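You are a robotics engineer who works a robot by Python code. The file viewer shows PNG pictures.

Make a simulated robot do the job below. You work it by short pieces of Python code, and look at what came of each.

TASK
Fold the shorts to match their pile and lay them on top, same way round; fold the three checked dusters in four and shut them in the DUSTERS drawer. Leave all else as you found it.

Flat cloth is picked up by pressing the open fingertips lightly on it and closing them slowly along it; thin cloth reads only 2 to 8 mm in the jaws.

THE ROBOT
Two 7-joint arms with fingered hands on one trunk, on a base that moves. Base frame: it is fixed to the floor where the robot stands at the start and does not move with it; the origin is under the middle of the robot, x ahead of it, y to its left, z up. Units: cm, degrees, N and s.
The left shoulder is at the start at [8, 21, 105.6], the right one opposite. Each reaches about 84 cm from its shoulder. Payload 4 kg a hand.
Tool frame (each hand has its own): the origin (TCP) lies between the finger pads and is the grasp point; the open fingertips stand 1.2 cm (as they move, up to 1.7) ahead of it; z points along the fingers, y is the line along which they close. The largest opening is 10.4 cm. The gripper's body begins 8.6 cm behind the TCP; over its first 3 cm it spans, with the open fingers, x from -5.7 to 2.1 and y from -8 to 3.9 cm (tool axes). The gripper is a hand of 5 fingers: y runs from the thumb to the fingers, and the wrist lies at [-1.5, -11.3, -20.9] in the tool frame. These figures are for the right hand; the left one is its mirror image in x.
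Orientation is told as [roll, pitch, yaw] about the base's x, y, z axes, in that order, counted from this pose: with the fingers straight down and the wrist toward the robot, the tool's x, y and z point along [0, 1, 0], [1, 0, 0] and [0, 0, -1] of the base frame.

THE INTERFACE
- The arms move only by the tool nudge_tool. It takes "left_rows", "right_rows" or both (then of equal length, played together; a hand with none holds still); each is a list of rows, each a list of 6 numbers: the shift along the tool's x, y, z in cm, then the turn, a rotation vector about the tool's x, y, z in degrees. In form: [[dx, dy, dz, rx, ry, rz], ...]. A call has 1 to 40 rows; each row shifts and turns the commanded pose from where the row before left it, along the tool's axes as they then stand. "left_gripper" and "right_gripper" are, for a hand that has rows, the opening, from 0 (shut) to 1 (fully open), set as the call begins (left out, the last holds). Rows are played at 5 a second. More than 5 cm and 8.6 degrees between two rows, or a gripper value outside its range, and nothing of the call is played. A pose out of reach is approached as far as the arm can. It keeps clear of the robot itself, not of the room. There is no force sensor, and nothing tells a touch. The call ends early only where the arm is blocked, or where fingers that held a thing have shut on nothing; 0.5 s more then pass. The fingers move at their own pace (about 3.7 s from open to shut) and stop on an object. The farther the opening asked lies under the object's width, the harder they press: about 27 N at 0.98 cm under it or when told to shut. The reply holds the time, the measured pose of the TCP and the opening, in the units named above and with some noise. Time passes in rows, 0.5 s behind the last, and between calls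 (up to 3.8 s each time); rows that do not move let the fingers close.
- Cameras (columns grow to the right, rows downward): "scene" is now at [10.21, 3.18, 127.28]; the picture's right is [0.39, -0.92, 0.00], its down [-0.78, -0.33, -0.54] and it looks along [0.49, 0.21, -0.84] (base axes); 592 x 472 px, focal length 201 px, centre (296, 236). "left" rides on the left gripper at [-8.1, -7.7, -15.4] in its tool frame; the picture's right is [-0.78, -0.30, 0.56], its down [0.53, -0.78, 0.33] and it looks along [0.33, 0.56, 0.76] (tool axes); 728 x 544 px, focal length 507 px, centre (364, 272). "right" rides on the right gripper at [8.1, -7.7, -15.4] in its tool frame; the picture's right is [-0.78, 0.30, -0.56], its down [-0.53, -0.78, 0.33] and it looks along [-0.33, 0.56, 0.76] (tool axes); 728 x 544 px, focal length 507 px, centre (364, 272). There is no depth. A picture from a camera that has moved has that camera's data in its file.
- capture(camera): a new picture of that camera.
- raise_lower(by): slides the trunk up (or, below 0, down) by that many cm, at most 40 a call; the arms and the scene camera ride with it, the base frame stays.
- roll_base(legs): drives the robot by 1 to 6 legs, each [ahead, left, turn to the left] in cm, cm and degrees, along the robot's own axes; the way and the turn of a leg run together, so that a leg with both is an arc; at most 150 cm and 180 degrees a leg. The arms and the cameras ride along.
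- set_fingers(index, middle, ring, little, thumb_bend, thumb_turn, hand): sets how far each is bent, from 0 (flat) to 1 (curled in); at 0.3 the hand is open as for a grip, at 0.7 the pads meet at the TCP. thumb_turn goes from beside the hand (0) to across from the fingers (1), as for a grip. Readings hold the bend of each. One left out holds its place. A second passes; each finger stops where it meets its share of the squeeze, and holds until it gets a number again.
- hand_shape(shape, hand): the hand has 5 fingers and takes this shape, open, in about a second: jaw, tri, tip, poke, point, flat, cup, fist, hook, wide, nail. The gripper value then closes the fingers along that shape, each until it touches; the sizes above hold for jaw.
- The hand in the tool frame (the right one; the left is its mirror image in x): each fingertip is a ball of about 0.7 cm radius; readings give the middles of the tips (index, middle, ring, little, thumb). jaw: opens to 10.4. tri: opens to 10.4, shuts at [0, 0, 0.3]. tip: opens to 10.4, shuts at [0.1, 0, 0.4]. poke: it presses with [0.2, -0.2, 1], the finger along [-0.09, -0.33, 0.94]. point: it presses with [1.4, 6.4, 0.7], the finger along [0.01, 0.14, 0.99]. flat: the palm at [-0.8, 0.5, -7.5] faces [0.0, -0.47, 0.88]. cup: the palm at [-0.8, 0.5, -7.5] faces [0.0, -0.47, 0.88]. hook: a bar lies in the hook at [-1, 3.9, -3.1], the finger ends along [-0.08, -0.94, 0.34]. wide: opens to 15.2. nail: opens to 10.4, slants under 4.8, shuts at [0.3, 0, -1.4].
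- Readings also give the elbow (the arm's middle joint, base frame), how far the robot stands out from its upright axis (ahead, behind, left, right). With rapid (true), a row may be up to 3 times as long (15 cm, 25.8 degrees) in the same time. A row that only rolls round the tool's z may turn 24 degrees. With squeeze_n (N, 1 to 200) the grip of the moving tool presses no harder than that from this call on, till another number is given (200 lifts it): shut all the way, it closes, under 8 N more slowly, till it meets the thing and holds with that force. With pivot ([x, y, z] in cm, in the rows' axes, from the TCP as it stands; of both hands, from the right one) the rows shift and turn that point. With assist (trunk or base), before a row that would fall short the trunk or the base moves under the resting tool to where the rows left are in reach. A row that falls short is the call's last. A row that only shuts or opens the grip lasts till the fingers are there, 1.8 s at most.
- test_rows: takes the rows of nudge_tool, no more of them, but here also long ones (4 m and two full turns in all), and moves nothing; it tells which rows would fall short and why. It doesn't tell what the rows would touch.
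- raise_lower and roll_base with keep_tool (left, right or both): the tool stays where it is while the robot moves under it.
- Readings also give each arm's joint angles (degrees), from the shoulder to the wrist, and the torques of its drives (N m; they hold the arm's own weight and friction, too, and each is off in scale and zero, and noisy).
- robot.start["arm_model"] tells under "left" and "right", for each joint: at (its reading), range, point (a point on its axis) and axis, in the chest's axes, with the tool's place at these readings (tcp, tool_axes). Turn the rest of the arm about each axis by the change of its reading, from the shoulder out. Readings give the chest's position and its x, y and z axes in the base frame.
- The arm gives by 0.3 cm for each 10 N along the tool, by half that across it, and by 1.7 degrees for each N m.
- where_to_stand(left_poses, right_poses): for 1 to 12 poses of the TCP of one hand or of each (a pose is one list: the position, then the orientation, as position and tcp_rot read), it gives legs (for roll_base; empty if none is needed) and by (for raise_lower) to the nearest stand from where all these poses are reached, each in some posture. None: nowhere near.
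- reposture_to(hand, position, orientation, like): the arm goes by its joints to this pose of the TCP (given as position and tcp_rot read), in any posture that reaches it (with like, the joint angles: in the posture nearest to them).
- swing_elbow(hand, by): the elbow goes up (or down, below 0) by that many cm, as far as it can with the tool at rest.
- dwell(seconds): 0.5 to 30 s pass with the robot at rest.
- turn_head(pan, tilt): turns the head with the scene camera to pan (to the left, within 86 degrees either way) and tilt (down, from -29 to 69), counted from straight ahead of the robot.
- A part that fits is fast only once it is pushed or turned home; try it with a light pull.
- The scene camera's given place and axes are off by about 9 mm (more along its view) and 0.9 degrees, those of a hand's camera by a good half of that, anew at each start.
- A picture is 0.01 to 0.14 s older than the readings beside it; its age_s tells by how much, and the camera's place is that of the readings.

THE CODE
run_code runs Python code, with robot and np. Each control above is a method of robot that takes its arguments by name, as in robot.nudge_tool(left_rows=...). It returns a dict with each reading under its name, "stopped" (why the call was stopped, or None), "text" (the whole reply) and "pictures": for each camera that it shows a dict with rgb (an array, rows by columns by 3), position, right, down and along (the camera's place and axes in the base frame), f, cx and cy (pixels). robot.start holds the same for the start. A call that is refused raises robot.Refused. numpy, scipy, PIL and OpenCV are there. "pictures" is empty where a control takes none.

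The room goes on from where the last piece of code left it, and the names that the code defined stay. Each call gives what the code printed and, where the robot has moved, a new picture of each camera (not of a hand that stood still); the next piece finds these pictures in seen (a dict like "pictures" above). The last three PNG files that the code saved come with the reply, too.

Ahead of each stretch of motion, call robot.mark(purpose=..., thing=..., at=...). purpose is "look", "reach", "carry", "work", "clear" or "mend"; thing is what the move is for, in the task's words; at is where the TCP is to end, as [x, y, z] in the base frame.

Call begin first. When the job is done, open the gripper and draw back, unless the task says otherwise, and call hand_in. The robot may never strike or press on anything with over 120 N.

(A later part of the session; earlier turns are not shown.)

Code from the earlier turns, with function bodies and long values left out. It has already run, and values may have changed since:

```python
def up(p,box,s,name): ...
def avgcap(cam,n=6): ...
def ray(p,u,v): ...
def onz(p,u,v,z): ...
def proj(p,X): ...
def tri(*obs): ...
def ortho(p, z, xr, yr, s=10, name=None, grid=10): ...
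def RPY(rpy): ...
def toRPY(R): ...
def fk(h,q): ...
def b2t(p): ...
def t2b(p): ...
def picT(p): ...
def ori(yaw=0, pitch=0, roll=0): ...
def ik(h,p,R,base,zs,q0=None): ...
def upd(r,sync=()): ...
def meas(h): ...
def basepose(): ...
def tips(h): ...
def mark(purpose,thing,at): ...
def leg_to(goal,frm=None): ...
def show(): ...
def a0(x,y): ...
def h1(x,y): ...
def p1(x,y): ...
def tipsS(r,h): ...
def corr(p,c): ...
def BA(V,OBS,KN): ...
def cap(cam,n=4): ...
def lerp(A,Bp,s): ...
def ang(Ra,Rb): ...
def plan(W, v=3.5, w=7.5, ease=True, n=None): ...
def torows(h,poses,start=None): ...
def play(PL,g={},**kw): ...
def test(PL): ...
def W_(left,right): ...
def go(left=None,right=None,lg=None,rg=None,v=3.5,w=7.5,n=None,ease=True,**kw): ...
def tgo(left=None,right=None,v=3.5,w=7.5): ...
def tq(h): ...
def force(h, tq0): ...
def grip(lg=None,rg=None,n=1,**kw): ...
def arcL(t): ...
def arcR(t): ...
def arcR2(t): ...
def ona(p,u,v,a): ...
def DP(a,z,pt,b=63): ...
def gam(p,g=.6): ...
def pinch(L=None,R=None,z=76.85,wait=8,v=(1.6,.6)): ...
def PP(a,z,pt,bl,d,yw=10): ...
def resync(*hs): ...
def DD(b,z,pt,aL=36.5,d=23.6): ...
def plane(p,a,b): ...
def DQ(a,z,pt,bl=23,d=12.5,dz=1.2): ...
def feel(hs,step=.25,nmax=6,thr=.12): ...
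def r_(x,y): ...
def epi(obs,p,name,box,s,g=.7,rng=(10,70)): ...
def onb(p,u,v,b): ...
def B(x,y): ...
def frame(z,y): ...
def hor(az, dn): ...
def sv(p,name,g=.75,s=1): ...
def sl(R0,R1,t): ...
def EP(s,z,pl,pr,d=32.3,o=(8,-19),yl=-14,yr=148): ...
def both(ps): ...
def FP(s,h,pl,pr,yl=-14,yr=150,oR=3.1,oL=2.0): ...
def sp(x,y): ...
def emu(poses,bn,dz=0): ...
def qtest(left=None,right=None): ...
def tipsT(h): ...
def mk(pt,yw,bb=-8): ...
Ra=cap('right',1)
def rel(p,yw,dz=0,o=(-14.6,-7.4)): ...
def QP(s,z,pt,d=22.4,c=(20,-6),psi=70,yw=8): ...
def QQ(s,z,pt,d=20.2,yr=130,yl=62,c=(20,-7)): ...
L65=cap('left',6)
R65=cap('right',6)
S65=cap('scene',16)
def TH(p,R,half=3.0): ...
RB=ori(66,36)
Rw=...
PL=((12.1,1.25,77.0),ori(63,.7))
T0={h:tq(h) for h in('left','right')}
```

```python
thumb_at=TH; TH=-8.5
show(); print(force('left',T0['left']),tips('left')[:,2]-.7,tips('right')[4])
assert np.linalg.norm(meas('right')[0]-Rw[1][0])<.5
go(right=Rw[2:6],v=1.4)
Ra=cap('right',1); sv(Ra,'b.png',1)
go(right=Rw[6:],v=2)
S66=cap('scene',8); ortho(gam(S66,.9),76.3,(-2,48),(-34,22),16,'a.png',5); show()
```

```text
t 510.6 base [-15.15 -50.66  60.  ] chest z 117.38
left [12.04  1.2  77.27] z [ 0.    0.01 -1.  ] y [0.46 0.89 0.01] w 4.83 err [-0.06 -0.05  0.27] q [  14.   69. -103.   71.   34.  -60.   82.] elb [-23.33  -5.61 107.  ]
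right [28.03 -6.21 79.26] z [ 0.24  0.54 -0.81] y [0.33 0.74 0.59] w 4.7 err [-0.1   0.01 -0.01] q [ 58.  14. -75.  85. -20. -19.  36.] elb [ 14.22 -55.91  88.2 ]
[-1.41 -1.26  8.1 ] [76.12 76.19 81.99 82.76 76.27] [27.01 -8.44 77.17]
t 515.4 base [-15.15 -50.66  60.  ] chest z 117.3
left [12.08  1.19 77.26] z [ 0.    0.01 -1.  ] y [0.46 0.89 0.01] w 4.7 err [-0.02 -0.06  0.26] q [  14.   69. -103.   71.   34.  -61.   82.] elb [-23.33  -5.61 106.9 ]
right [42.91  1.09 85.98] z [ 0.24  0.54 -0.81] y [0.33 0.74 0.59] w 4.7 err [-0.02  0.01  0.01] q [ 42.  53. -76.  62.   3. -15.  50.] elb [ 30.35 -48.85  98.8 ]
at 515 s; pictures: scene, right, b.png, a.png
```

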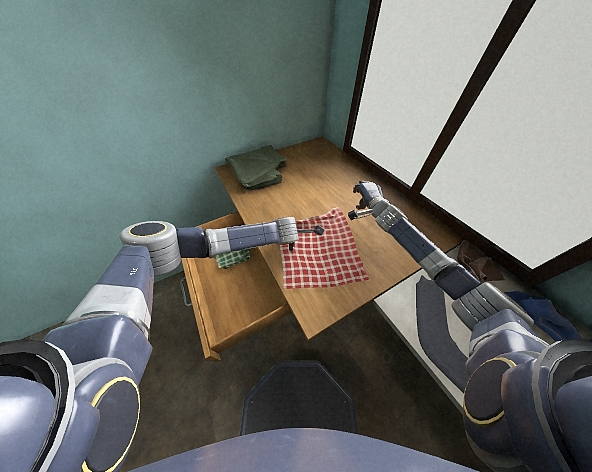

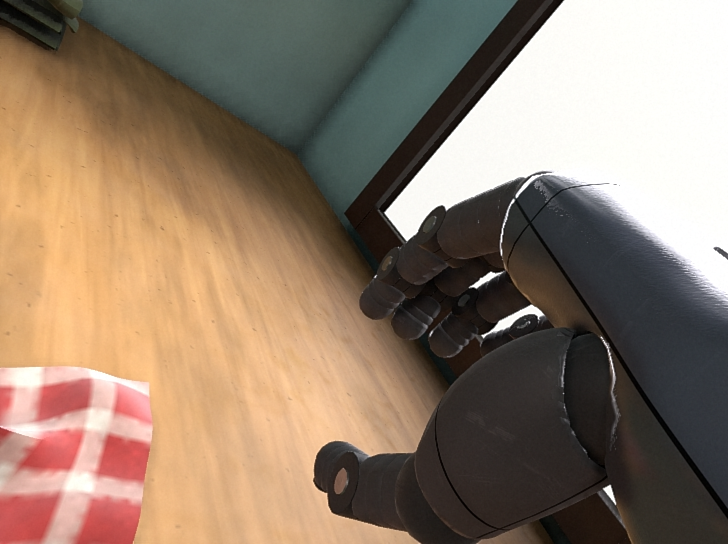

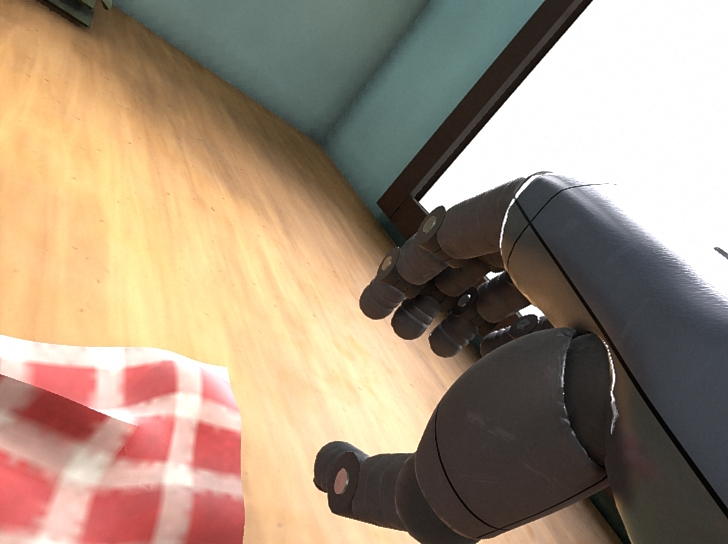

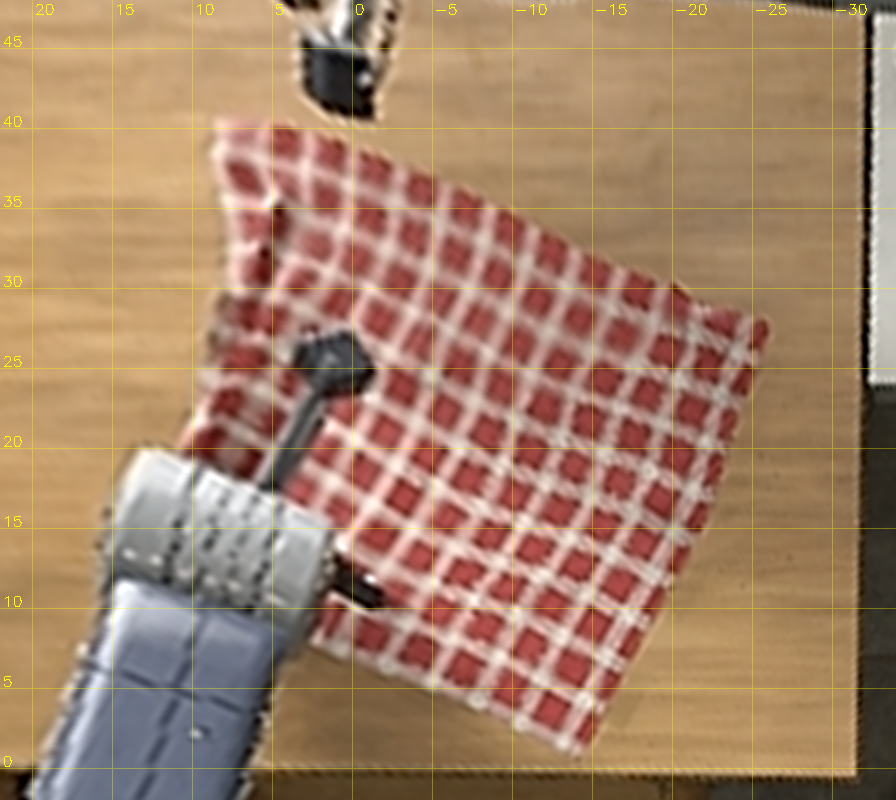

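```python
L66=cap('left',6); up(gam(L66,1),(240,0,640,240),2.6,'a.png')
print(onz(L66,285,152,78),onz(L66,274,170,78))
```

```text
[17.04 11.56 78.  ] [16.01 11.51 78.  ]
at 515 s; pictures: a.png
```

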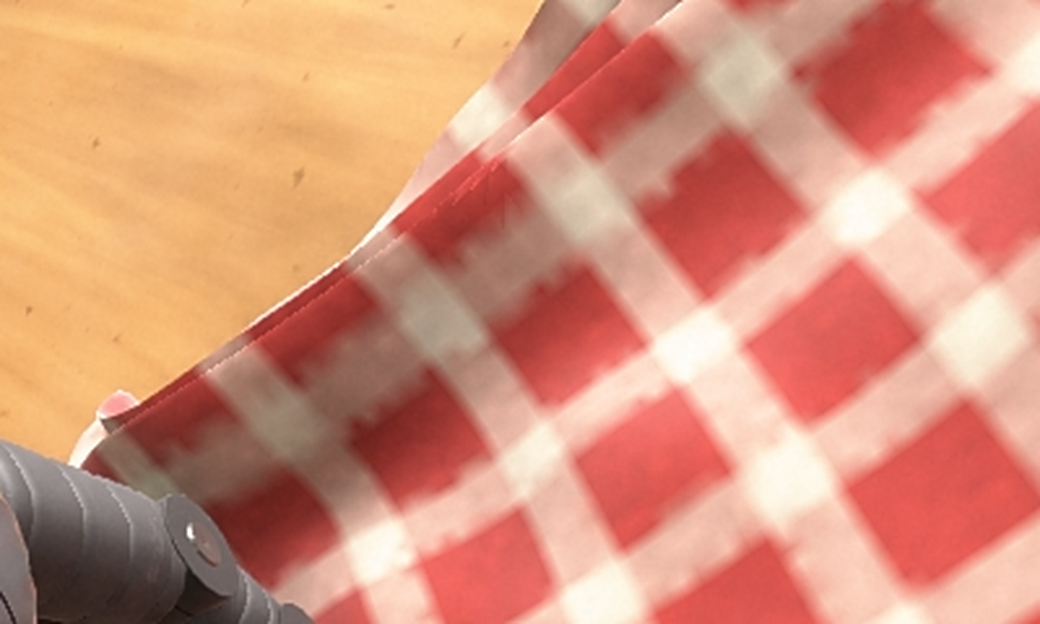

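```python
S66=cap('scene',16)
ortho(gam(L66,1),76.3,(4,34),(-14,16),28,'a.png',2); ortho(gam(S66,.9),76.3,(-1,43),(-29,15),22,'b.png',2); ortho(gam(L65,1),76.3,(4,34),(-14,16),28,'c.png',2)
```

```text
at 515 s; pictures: a.png, b.png, c.png
```

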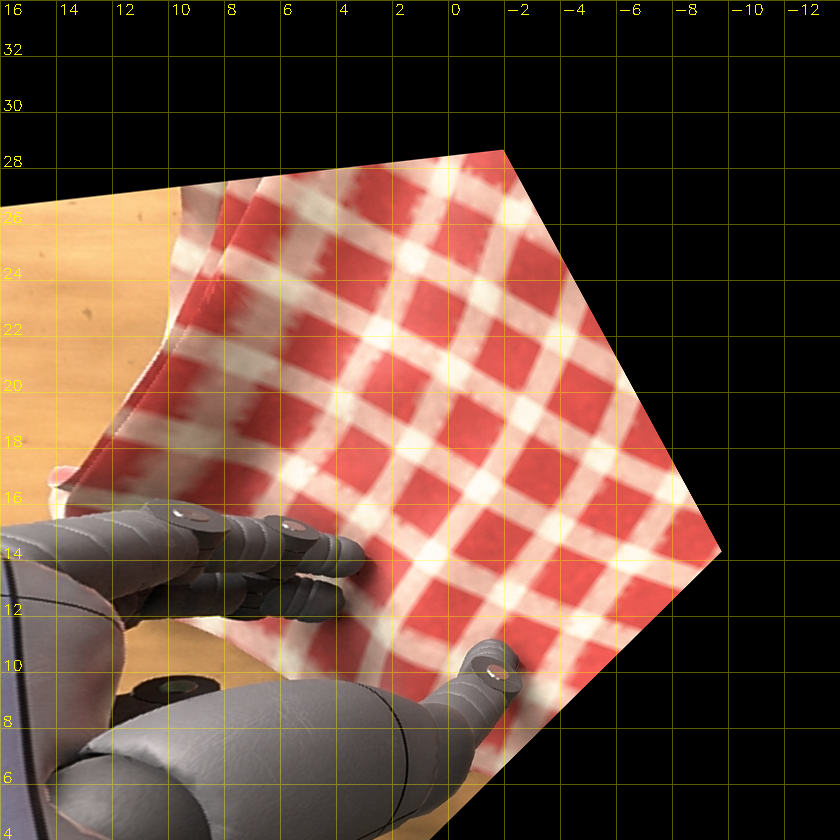

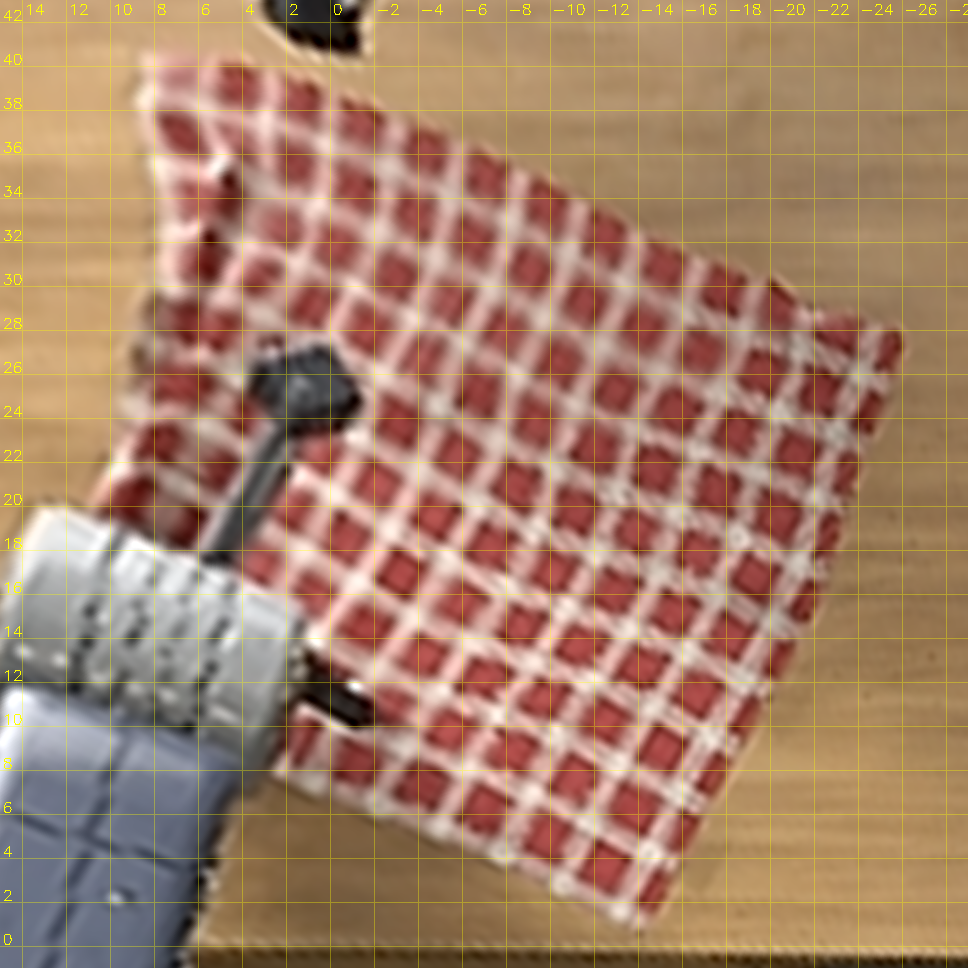

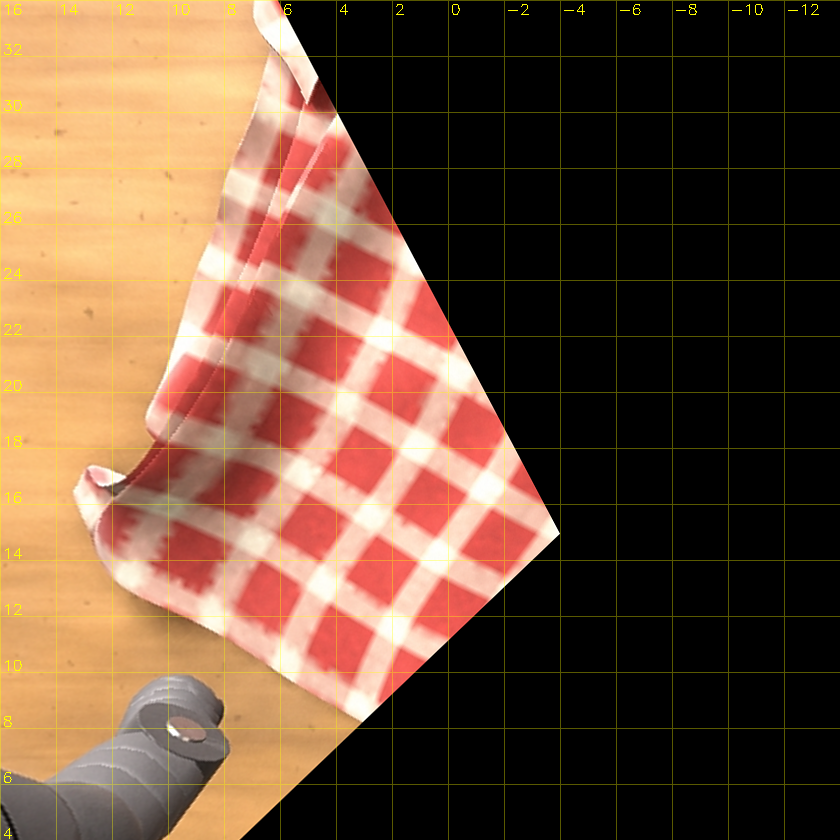

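```python
CL=np.array([12.1,1.25]); CR=np.array([32.3,-8.1]); RL=ori(63,.7); RR=ori(68,1.2)
mark('reach','red checked duster',(CR[0],CR[1],76.95))
go(right=[((CR[0]+1,CR[1]+1,82),ori(68,5))],v=3)
T0['right']=pinch(R=((CR[0],CR[1],76.93),RR))['right']
mark('work','red checked duster',(CR[0],CR[1],96))
go(left=[((*CL,77.0),ori(63,2))],right=[((*CR,76.9),ori(68,2.2))],lg=0,rg=0,n=8,ease=False); grip(0,0,n=1)
go(left=[((*CL,82),ori(63,4))],right=[((*CR,82),ori(68,4))],v=1.6); show()
```

```text
right press [-0.52 -1.37  7.86] tips z [76.28 76.27 76.66 77.85 76.31]
t 524.0 base [-15.15 -50.66  60.  ] chest z 117.26
left [12.06  1.25 82.03] z [ 0.03  0.06 -1.  ] y [0.45 0.89 0.07] w 0.0 err [-0.04 -0.    0.03] q [  16.   73. -101.   79.   33.  -66.   83.] elb [-24.17  -4.72 109.1 ]
right [32.34 -7.96 82.03] z [ 0.03  0.06 -1.  ] y [0.37 0.93 0.07] w 0.0 err [0.04 0.14 0.03] q [ 46.  70. -99.  82.  43. -46.  45.] elb [ 35.19 -49.44 107.3 ]
at 524 s; pictures: scene, right, left
```

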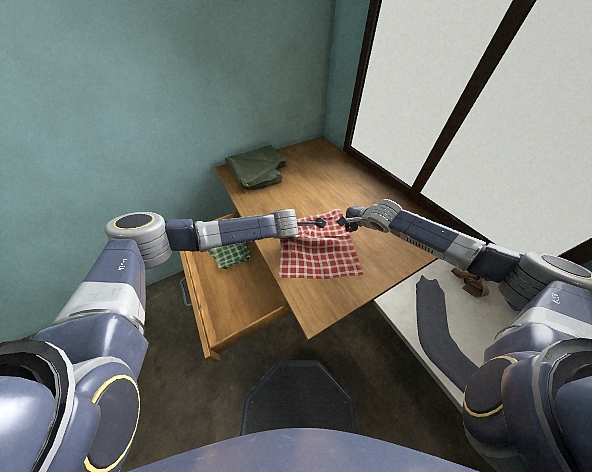

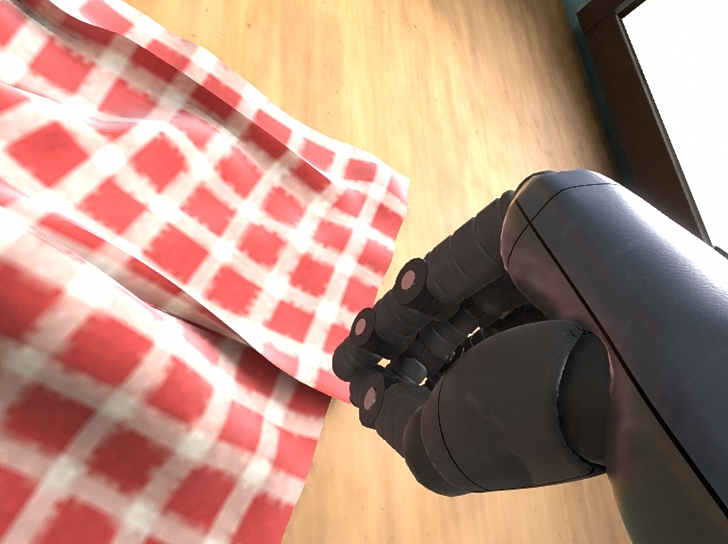

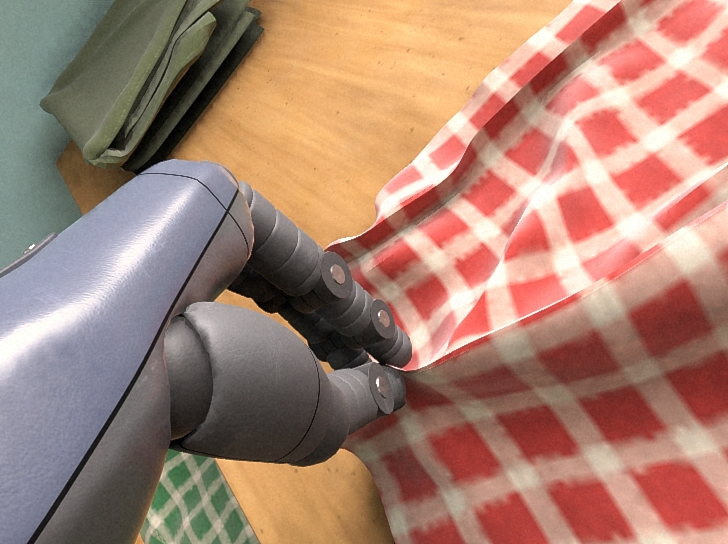

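```python
R67=cap('right',6); S67=cap('scene',12); L67=cap('left',4)
ortho(gam(R67,1),76.5,(16,44),(-22,12),28,'a.png',2); ortho(gam(S67,.9),76.5,(-1,43),(-29,15),22,'b.png',2)
```

```text
at 524 s; pictures: a.png, b.png
```

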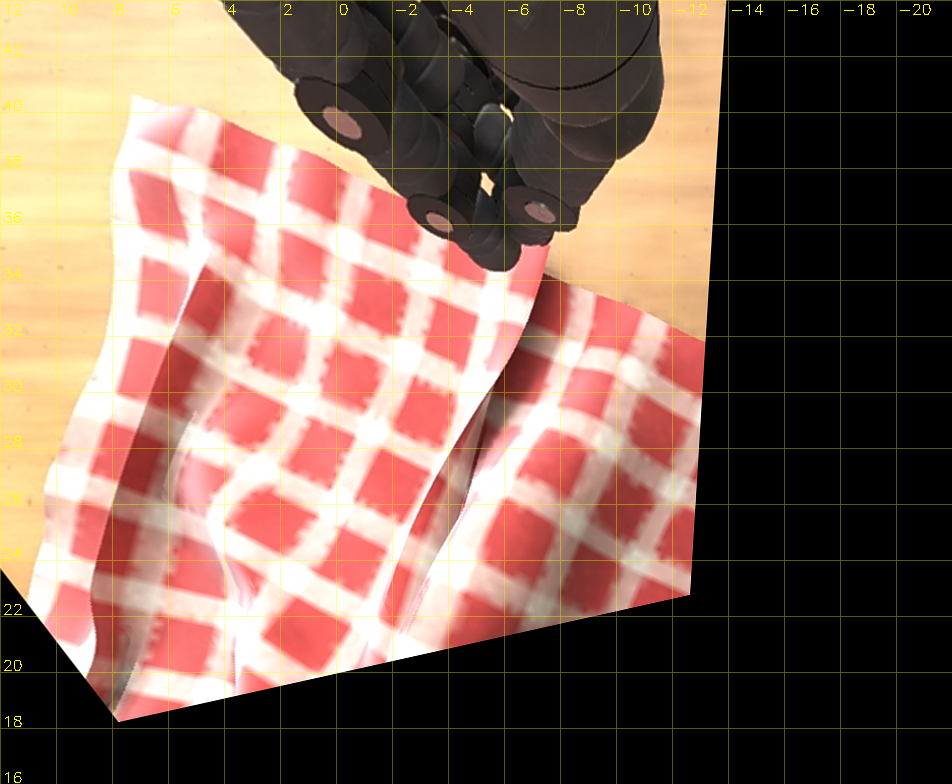

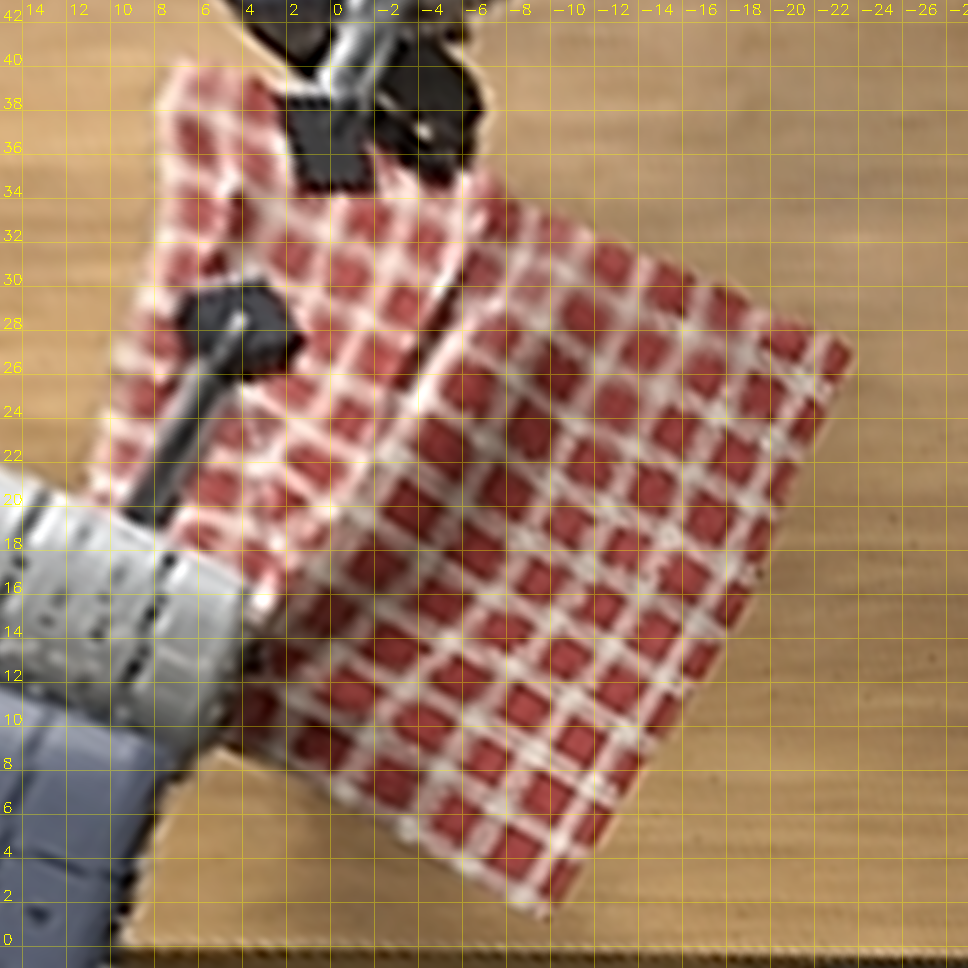

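```python
CR=np.array([31.6,-6.4]); RR=ori(65,.5)
mark('mend','red checked duster',(CR[0],CR[1],76.9))
go(right=[((*CR,80.5),RR)],rg=.46,n=6)
T0=pinch(R=((*CR,76.88),RR))
Ra=cap('right',1); sv(Ra,'a.png',1)
go(right=[((*CR,76.85),ori(65,1))],rg=0,n=8,ease=False); grip(rg=0,n=1)
Rb=cap('right',1); sv(Rb,'b.png',1)
go(right=[((CR[0]+.2,CR[1]-.2,82),ori(66,4))],v=1.6); show()
```

```text
right press [-0.31 -1.04  7.43] tips z [76.17 76.19 76.62 77.78 76.28]
t 531.6 base [-15.15 -50.66  60.  ] chest z 117.26
left [12.05  1.23 82.  ] z [ 0.03  0.06 -1.  ] y [0.45 0.89 0.07] w 0.0 err [-0.05 -0.02  0.  ] q [  16.   73. -101.   79.   33.  -66.   83.] elb [-24.17  -4.72 109.  ]
right [31.79 -6.54 82.03] z [ 0.02  0.06 -1.  ] y [0.41 0.91 0.07] w 0.0 err [-0.01  0.06  0.03] q [ 43.  70. -98.  80.  41. -48.  49.] elb [ 34.96 -47.86 107.4 ]
at 532 s; pictures: scene, right, a.png, b.png
```

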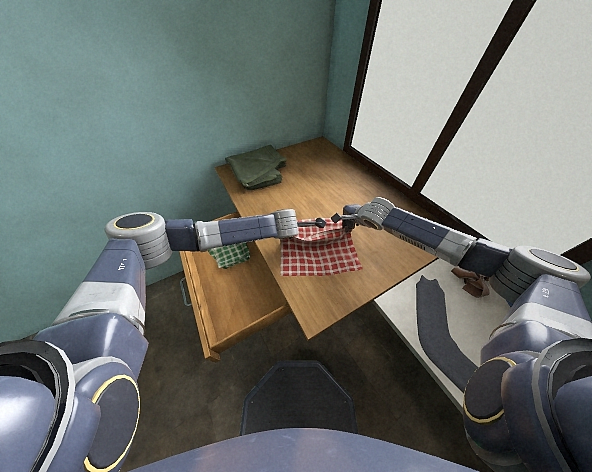

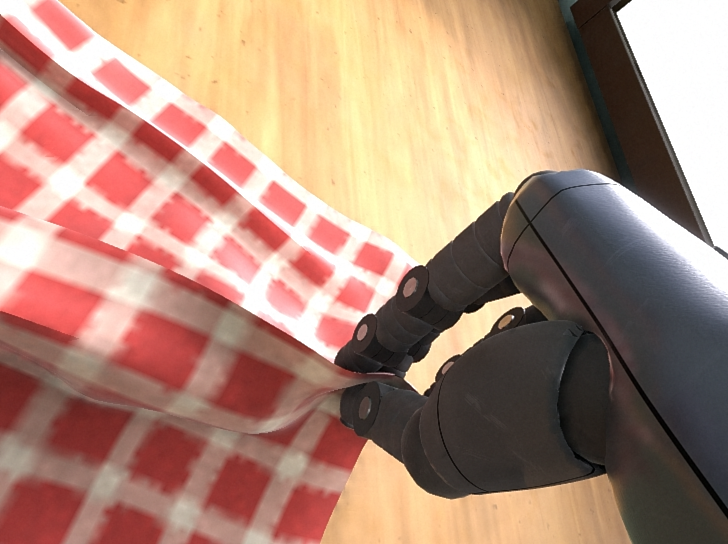

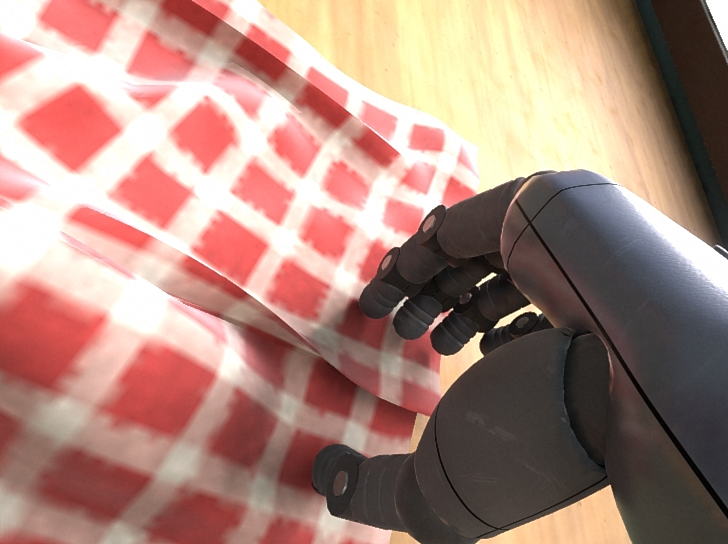

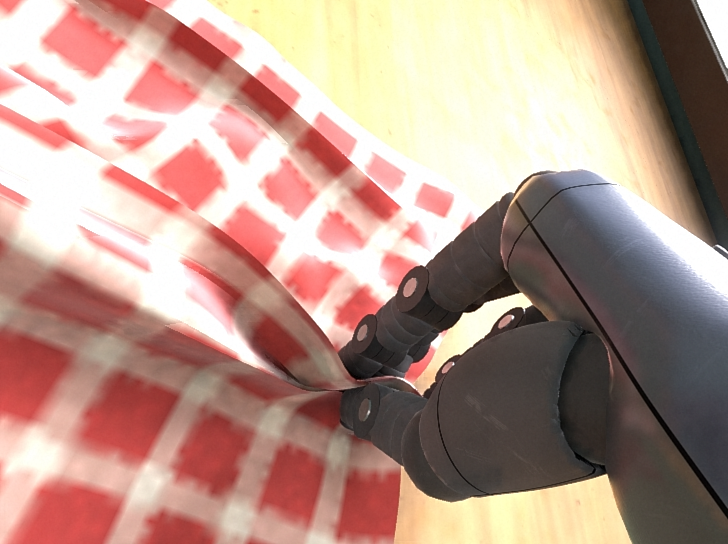

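```python
def Q1(s,z,pt,d=21.4,c=(22,-2.7),psi=68): return QP(s,z,pt,d,c=c,psi=psi,yw=3)
ps=[Q1(0,93,10),Q1(3,98,20),Q1(10,97,28)]
pe=[Q1(9.5,92.5,28),Q1(3,87,28),Q1(-4.5,82,28),Q1(-9.5,78.5,28)]
t=qtest(**both(ps+pe)); print(t); assert 'every' in t
mark('work','red checked duster',pe[-1][1][0])
go(**both(ps),v=2.2)
S68=cap('scene',4); up(gam(S68,.9),(260,160,380,270),8,'a.png'); show()
```

```text
every row is in reach
t 534.5 base [-15.15 -50.66  60.  ] chest z 117.24
left [15.84 10.57 97.  ] z [ 0.2   0.42 -0.88] y [0.37 0.8  0.47] w 0.0 err [ 0.02 -0.01  0.  ] q [ 16.  85. -98.  78.  20. -66.  89.] elb [-23.71  -3.75 114.8 ]
right [35.63  2.67 97.04] z [ 0.15  0.45 -0.88] y [0.29 0.83 0.47] w 0.0 err [-0.04  0.1   0.04] q [ 41.  75. -86.  77.  34. -35.  47.] elb [ 35.28 -46.6  109.5 ]
at 536 s; pictures: scene, right, left, a.png
```

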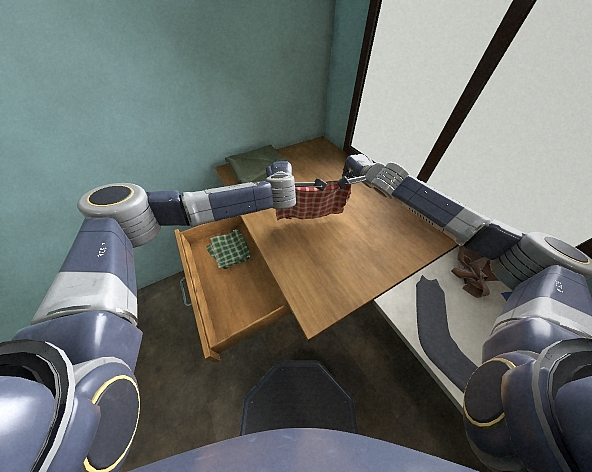

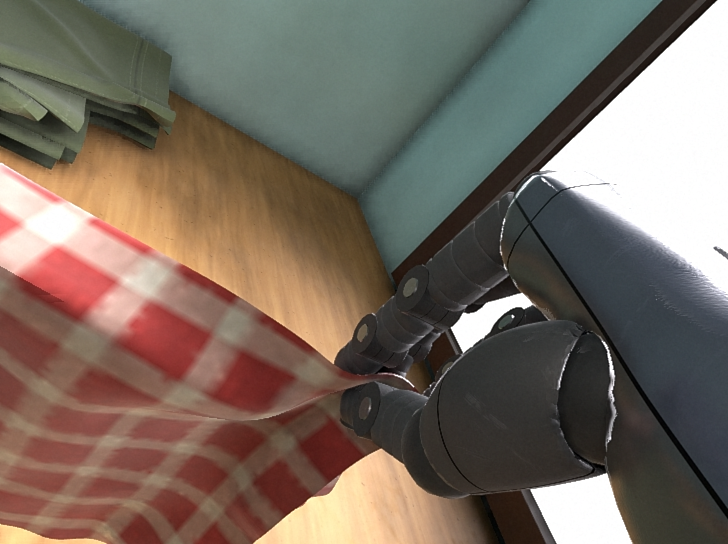

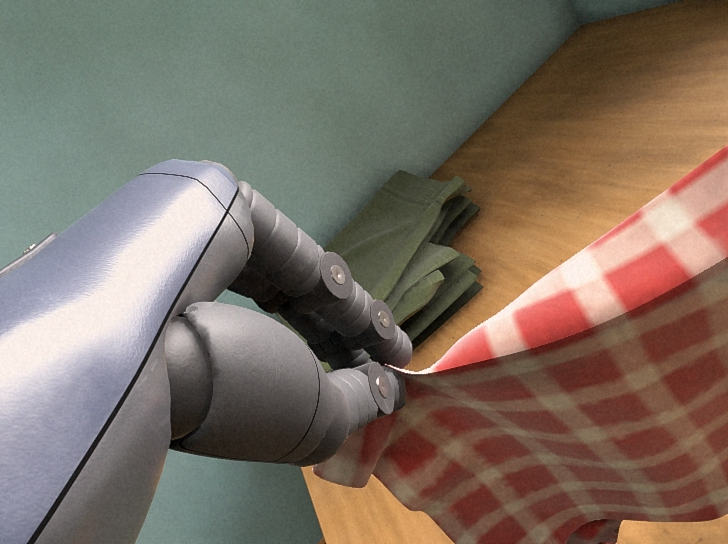

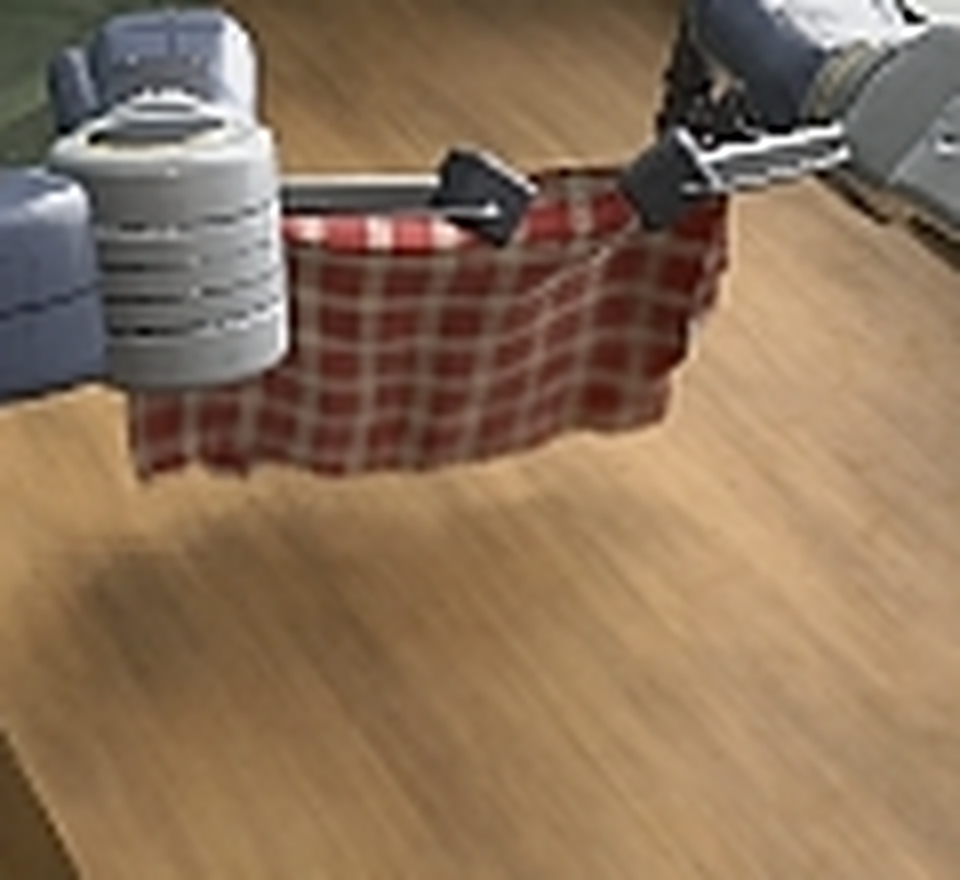

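```python
L68=cap('left',4); R68=cap('right',4); S68=cap('scene',8)
epi([(R68,250,543),(R68,95,543),(R68,325,492)],S68,'a.png',(260,160,380,270),8,.9)
epi([(L68,455,543),(L68,620,520),(L68,620,541)],S68,'b.png',(260,160,380,270),8,.9)
u_=np.array([np.cos(np.radians(68)),np.sin(np.radians(68)),0])
def ons(p,u,v,s,c=(22,-2.7)):
    o,d=ray(p,u,v); return o+d*((s+np.array([c[0],c[1],0])@u_-o@u_)/(d@u_))
for uv in ((277.5,219.8),(305,219.5),(343,213)): print(uv,[ons(S68,*uv,s).round(1) for s in (8,10,12)])
up(gam(L68,.6),(300,380,728,544),2.5,'c.png')
```

```text
(277.5, 219.8) [array([11.1, 10.3, 81.9]), array([11.9, 12.2, 79.8]), array([12.6, 14. , 77.7])]
(305, 219.5) [array([21.4,  6.2, 80.3]), array([22.5,  7.9, 78.2]), array([23.6,  9.6, 76. ])]
(343, 213) [array([36. ,  0.3, 81.7]), array([37.6,  1.8, 79.6]), array([39.3,  3.3, 77.4])]
at 536 s; pictures: a.png, b.png, c.png
```

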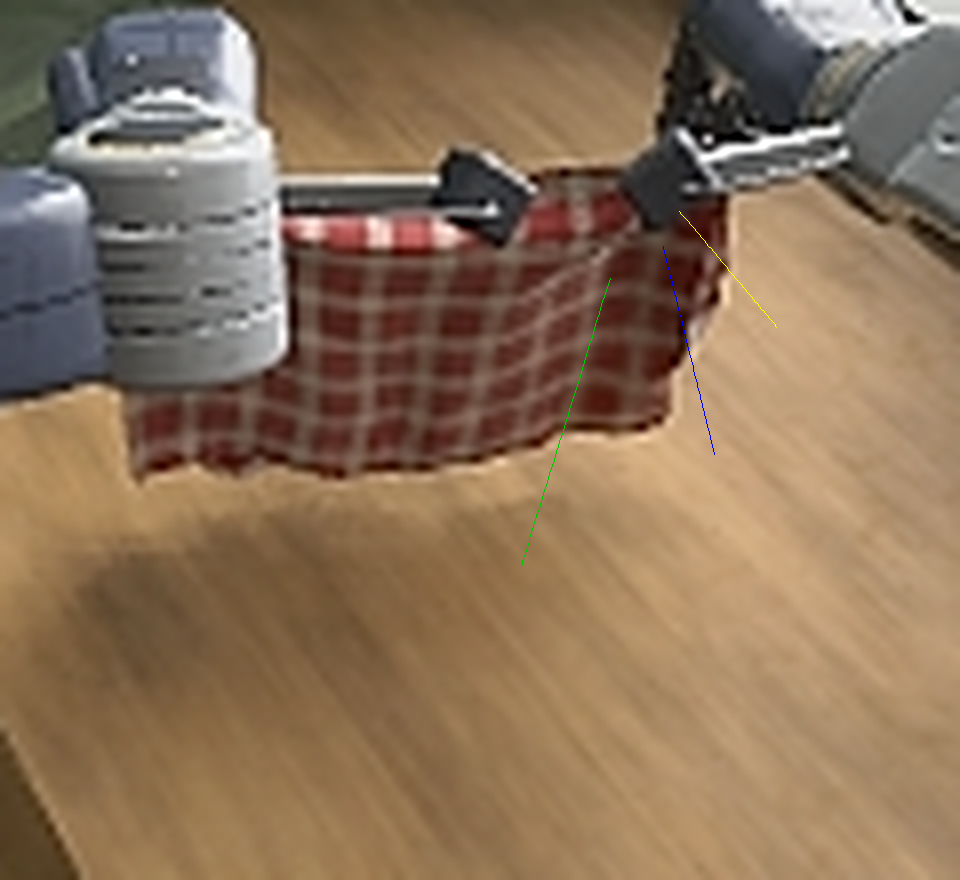

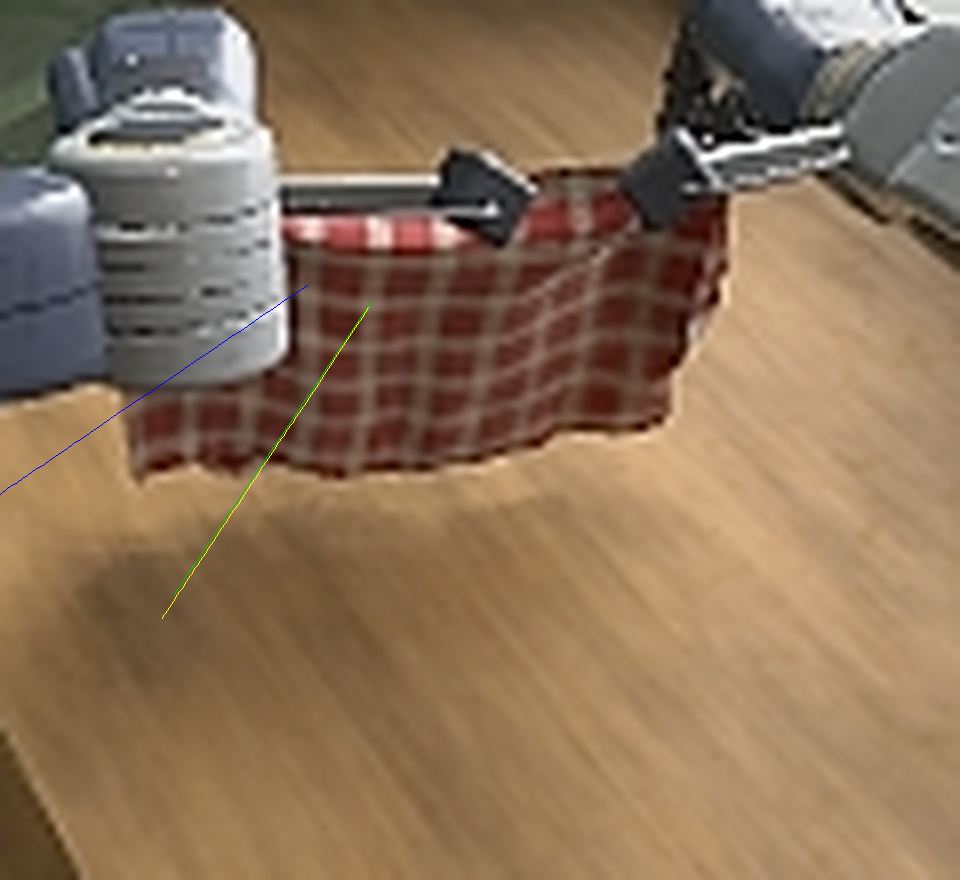

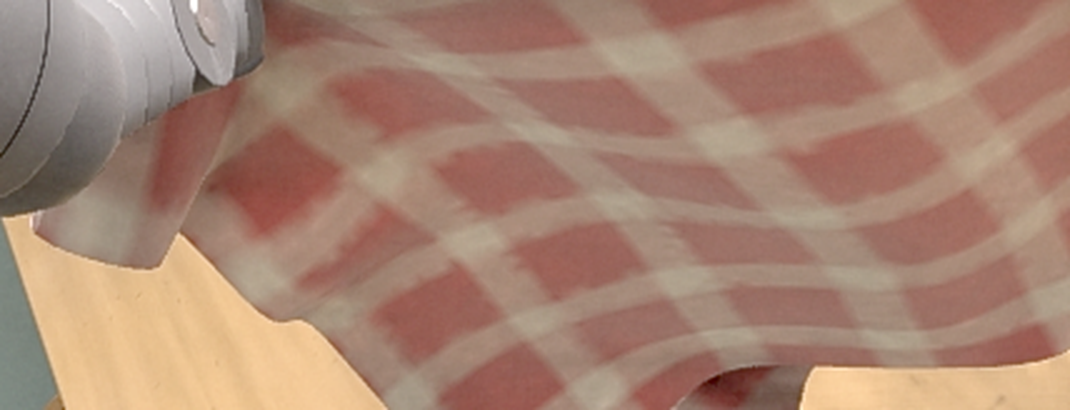

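```python
pe=[Q1(7.5,93.3,28),Q1(1.5,87.5,28),Q1(-5.5,82,28),Q1(-10.5,78.6,28)]
go(**both(pe),v=2)
S69=cap('scene',8); ortho(gam(S69,.9),76.5,(-1,43),(-29,15),22,'a.png',2); show()
```

```text
t 539.4 base [-15.15 -50.66  60.  ] chest z 117.21
left [ 8.1  -8.4  78.63] z [ 0.2   0.42 -0.88] y [0.37 0.8  0.47] w 0.0 err [-0.04  0.02  0.03] q [  13.   59. -120.   94.   -9.  -91.  116.] elb [-23.13  -7.6  102.6 ]
right [ 27.96 -16.34  78.65] z [ 0.15  0.45 -0.88] y [0.29 0.83 0.47] w 0.0 err [-0.03  0.11  0.05] q [  90.   39. -118.  101.   -9.  -24.   48.] elb [ 23.17 -65.7   94.4 ]
at 539 s; pictures: scene, right, left, a.png
```

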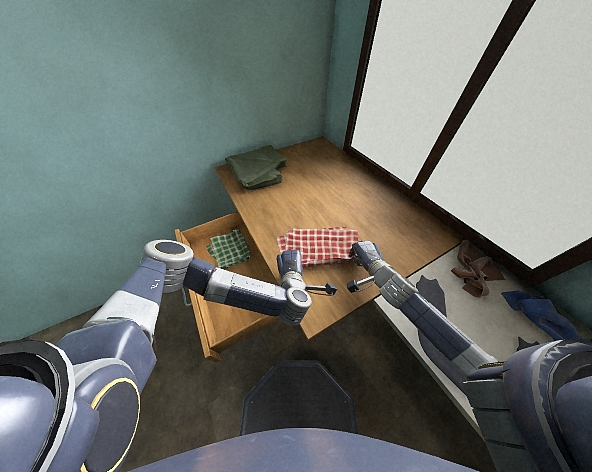

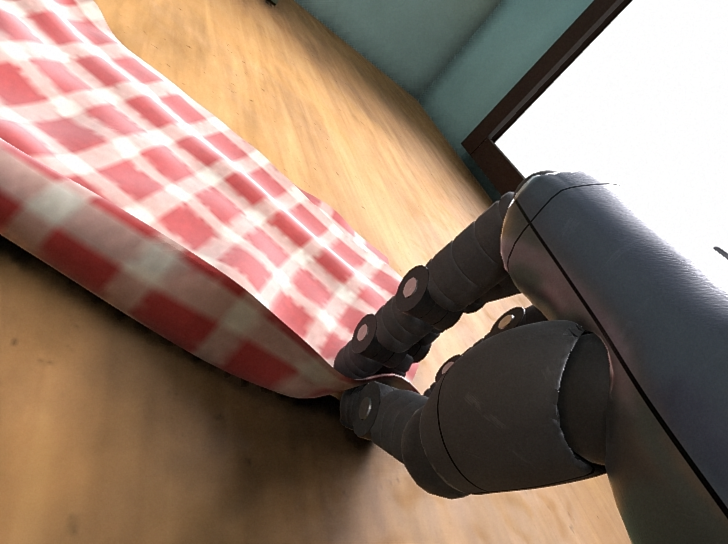

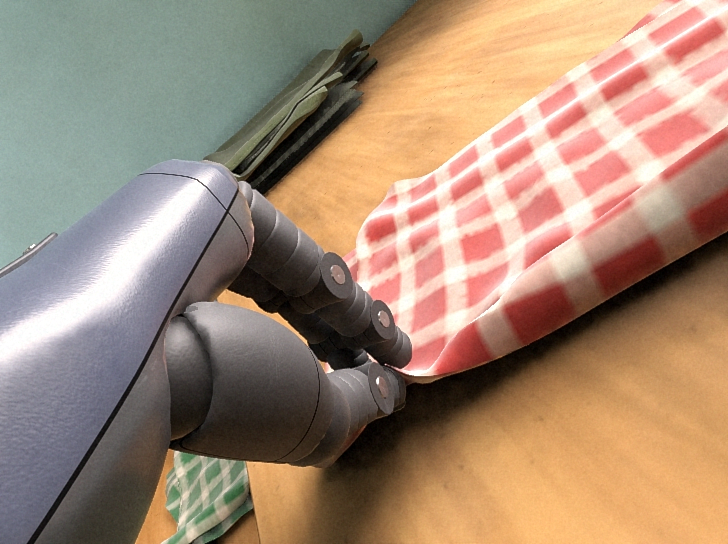

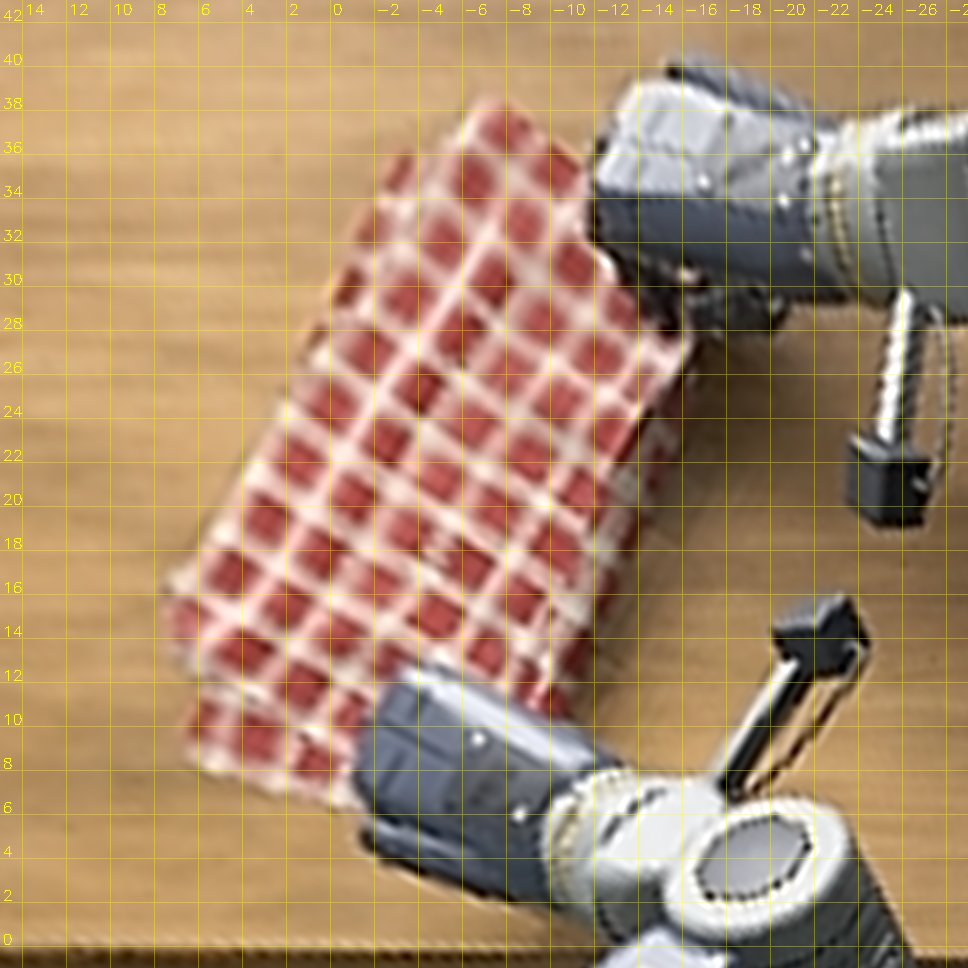

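```python
mark('clear','red checked duster',(26,-20,88))
grip(lg=.4,rg=.4,n=3)
Lw=[Q1(-13.5,80.5,26)[0],((3,-3,88),ori(20,10))]; Rw=[Q1(-13.5,80.5,26)[1],((30,-21,88),ori(105,10))]
t=qtest(left=Lw,right=Rw); print(t); assert 'every' in t
go(left=Lw,right=Rw,v=[1.5,2.5])
S70=cap('scene',12); L70=cap('left',6); R70=cap('right',6); ortho(gam(S70,.9),76.5,(-1,43),(-29,15),22,'a.png',2); show()
```

```text
every row is in reach
t 544.5 base [-15.15 -50.66  60.  ] chest z 117.31
left [ 2.98 -2.94 88.06] z [ 0.16  0.06 -0.98] y [0.92 0.34 0.18] w 4.24 err [-0.02  0.06  0.06] q [  38.  105. -128.  105.   24.  -15.   86.] elb [-34.53  -5.06 126.2 ]
right [ 30.06 -20.91  88.07] z [-0.05  0.17 -0.98] y [-0.26  0.95  0.17] w 4.21 err [0.06 0.09 0.07] q [  67.  101. -124.  100.  -29.   16.  115.] elb [ 36.09 -59.52 124.2 ]
at 545 s; pictures: scene, right, left, a.png
```

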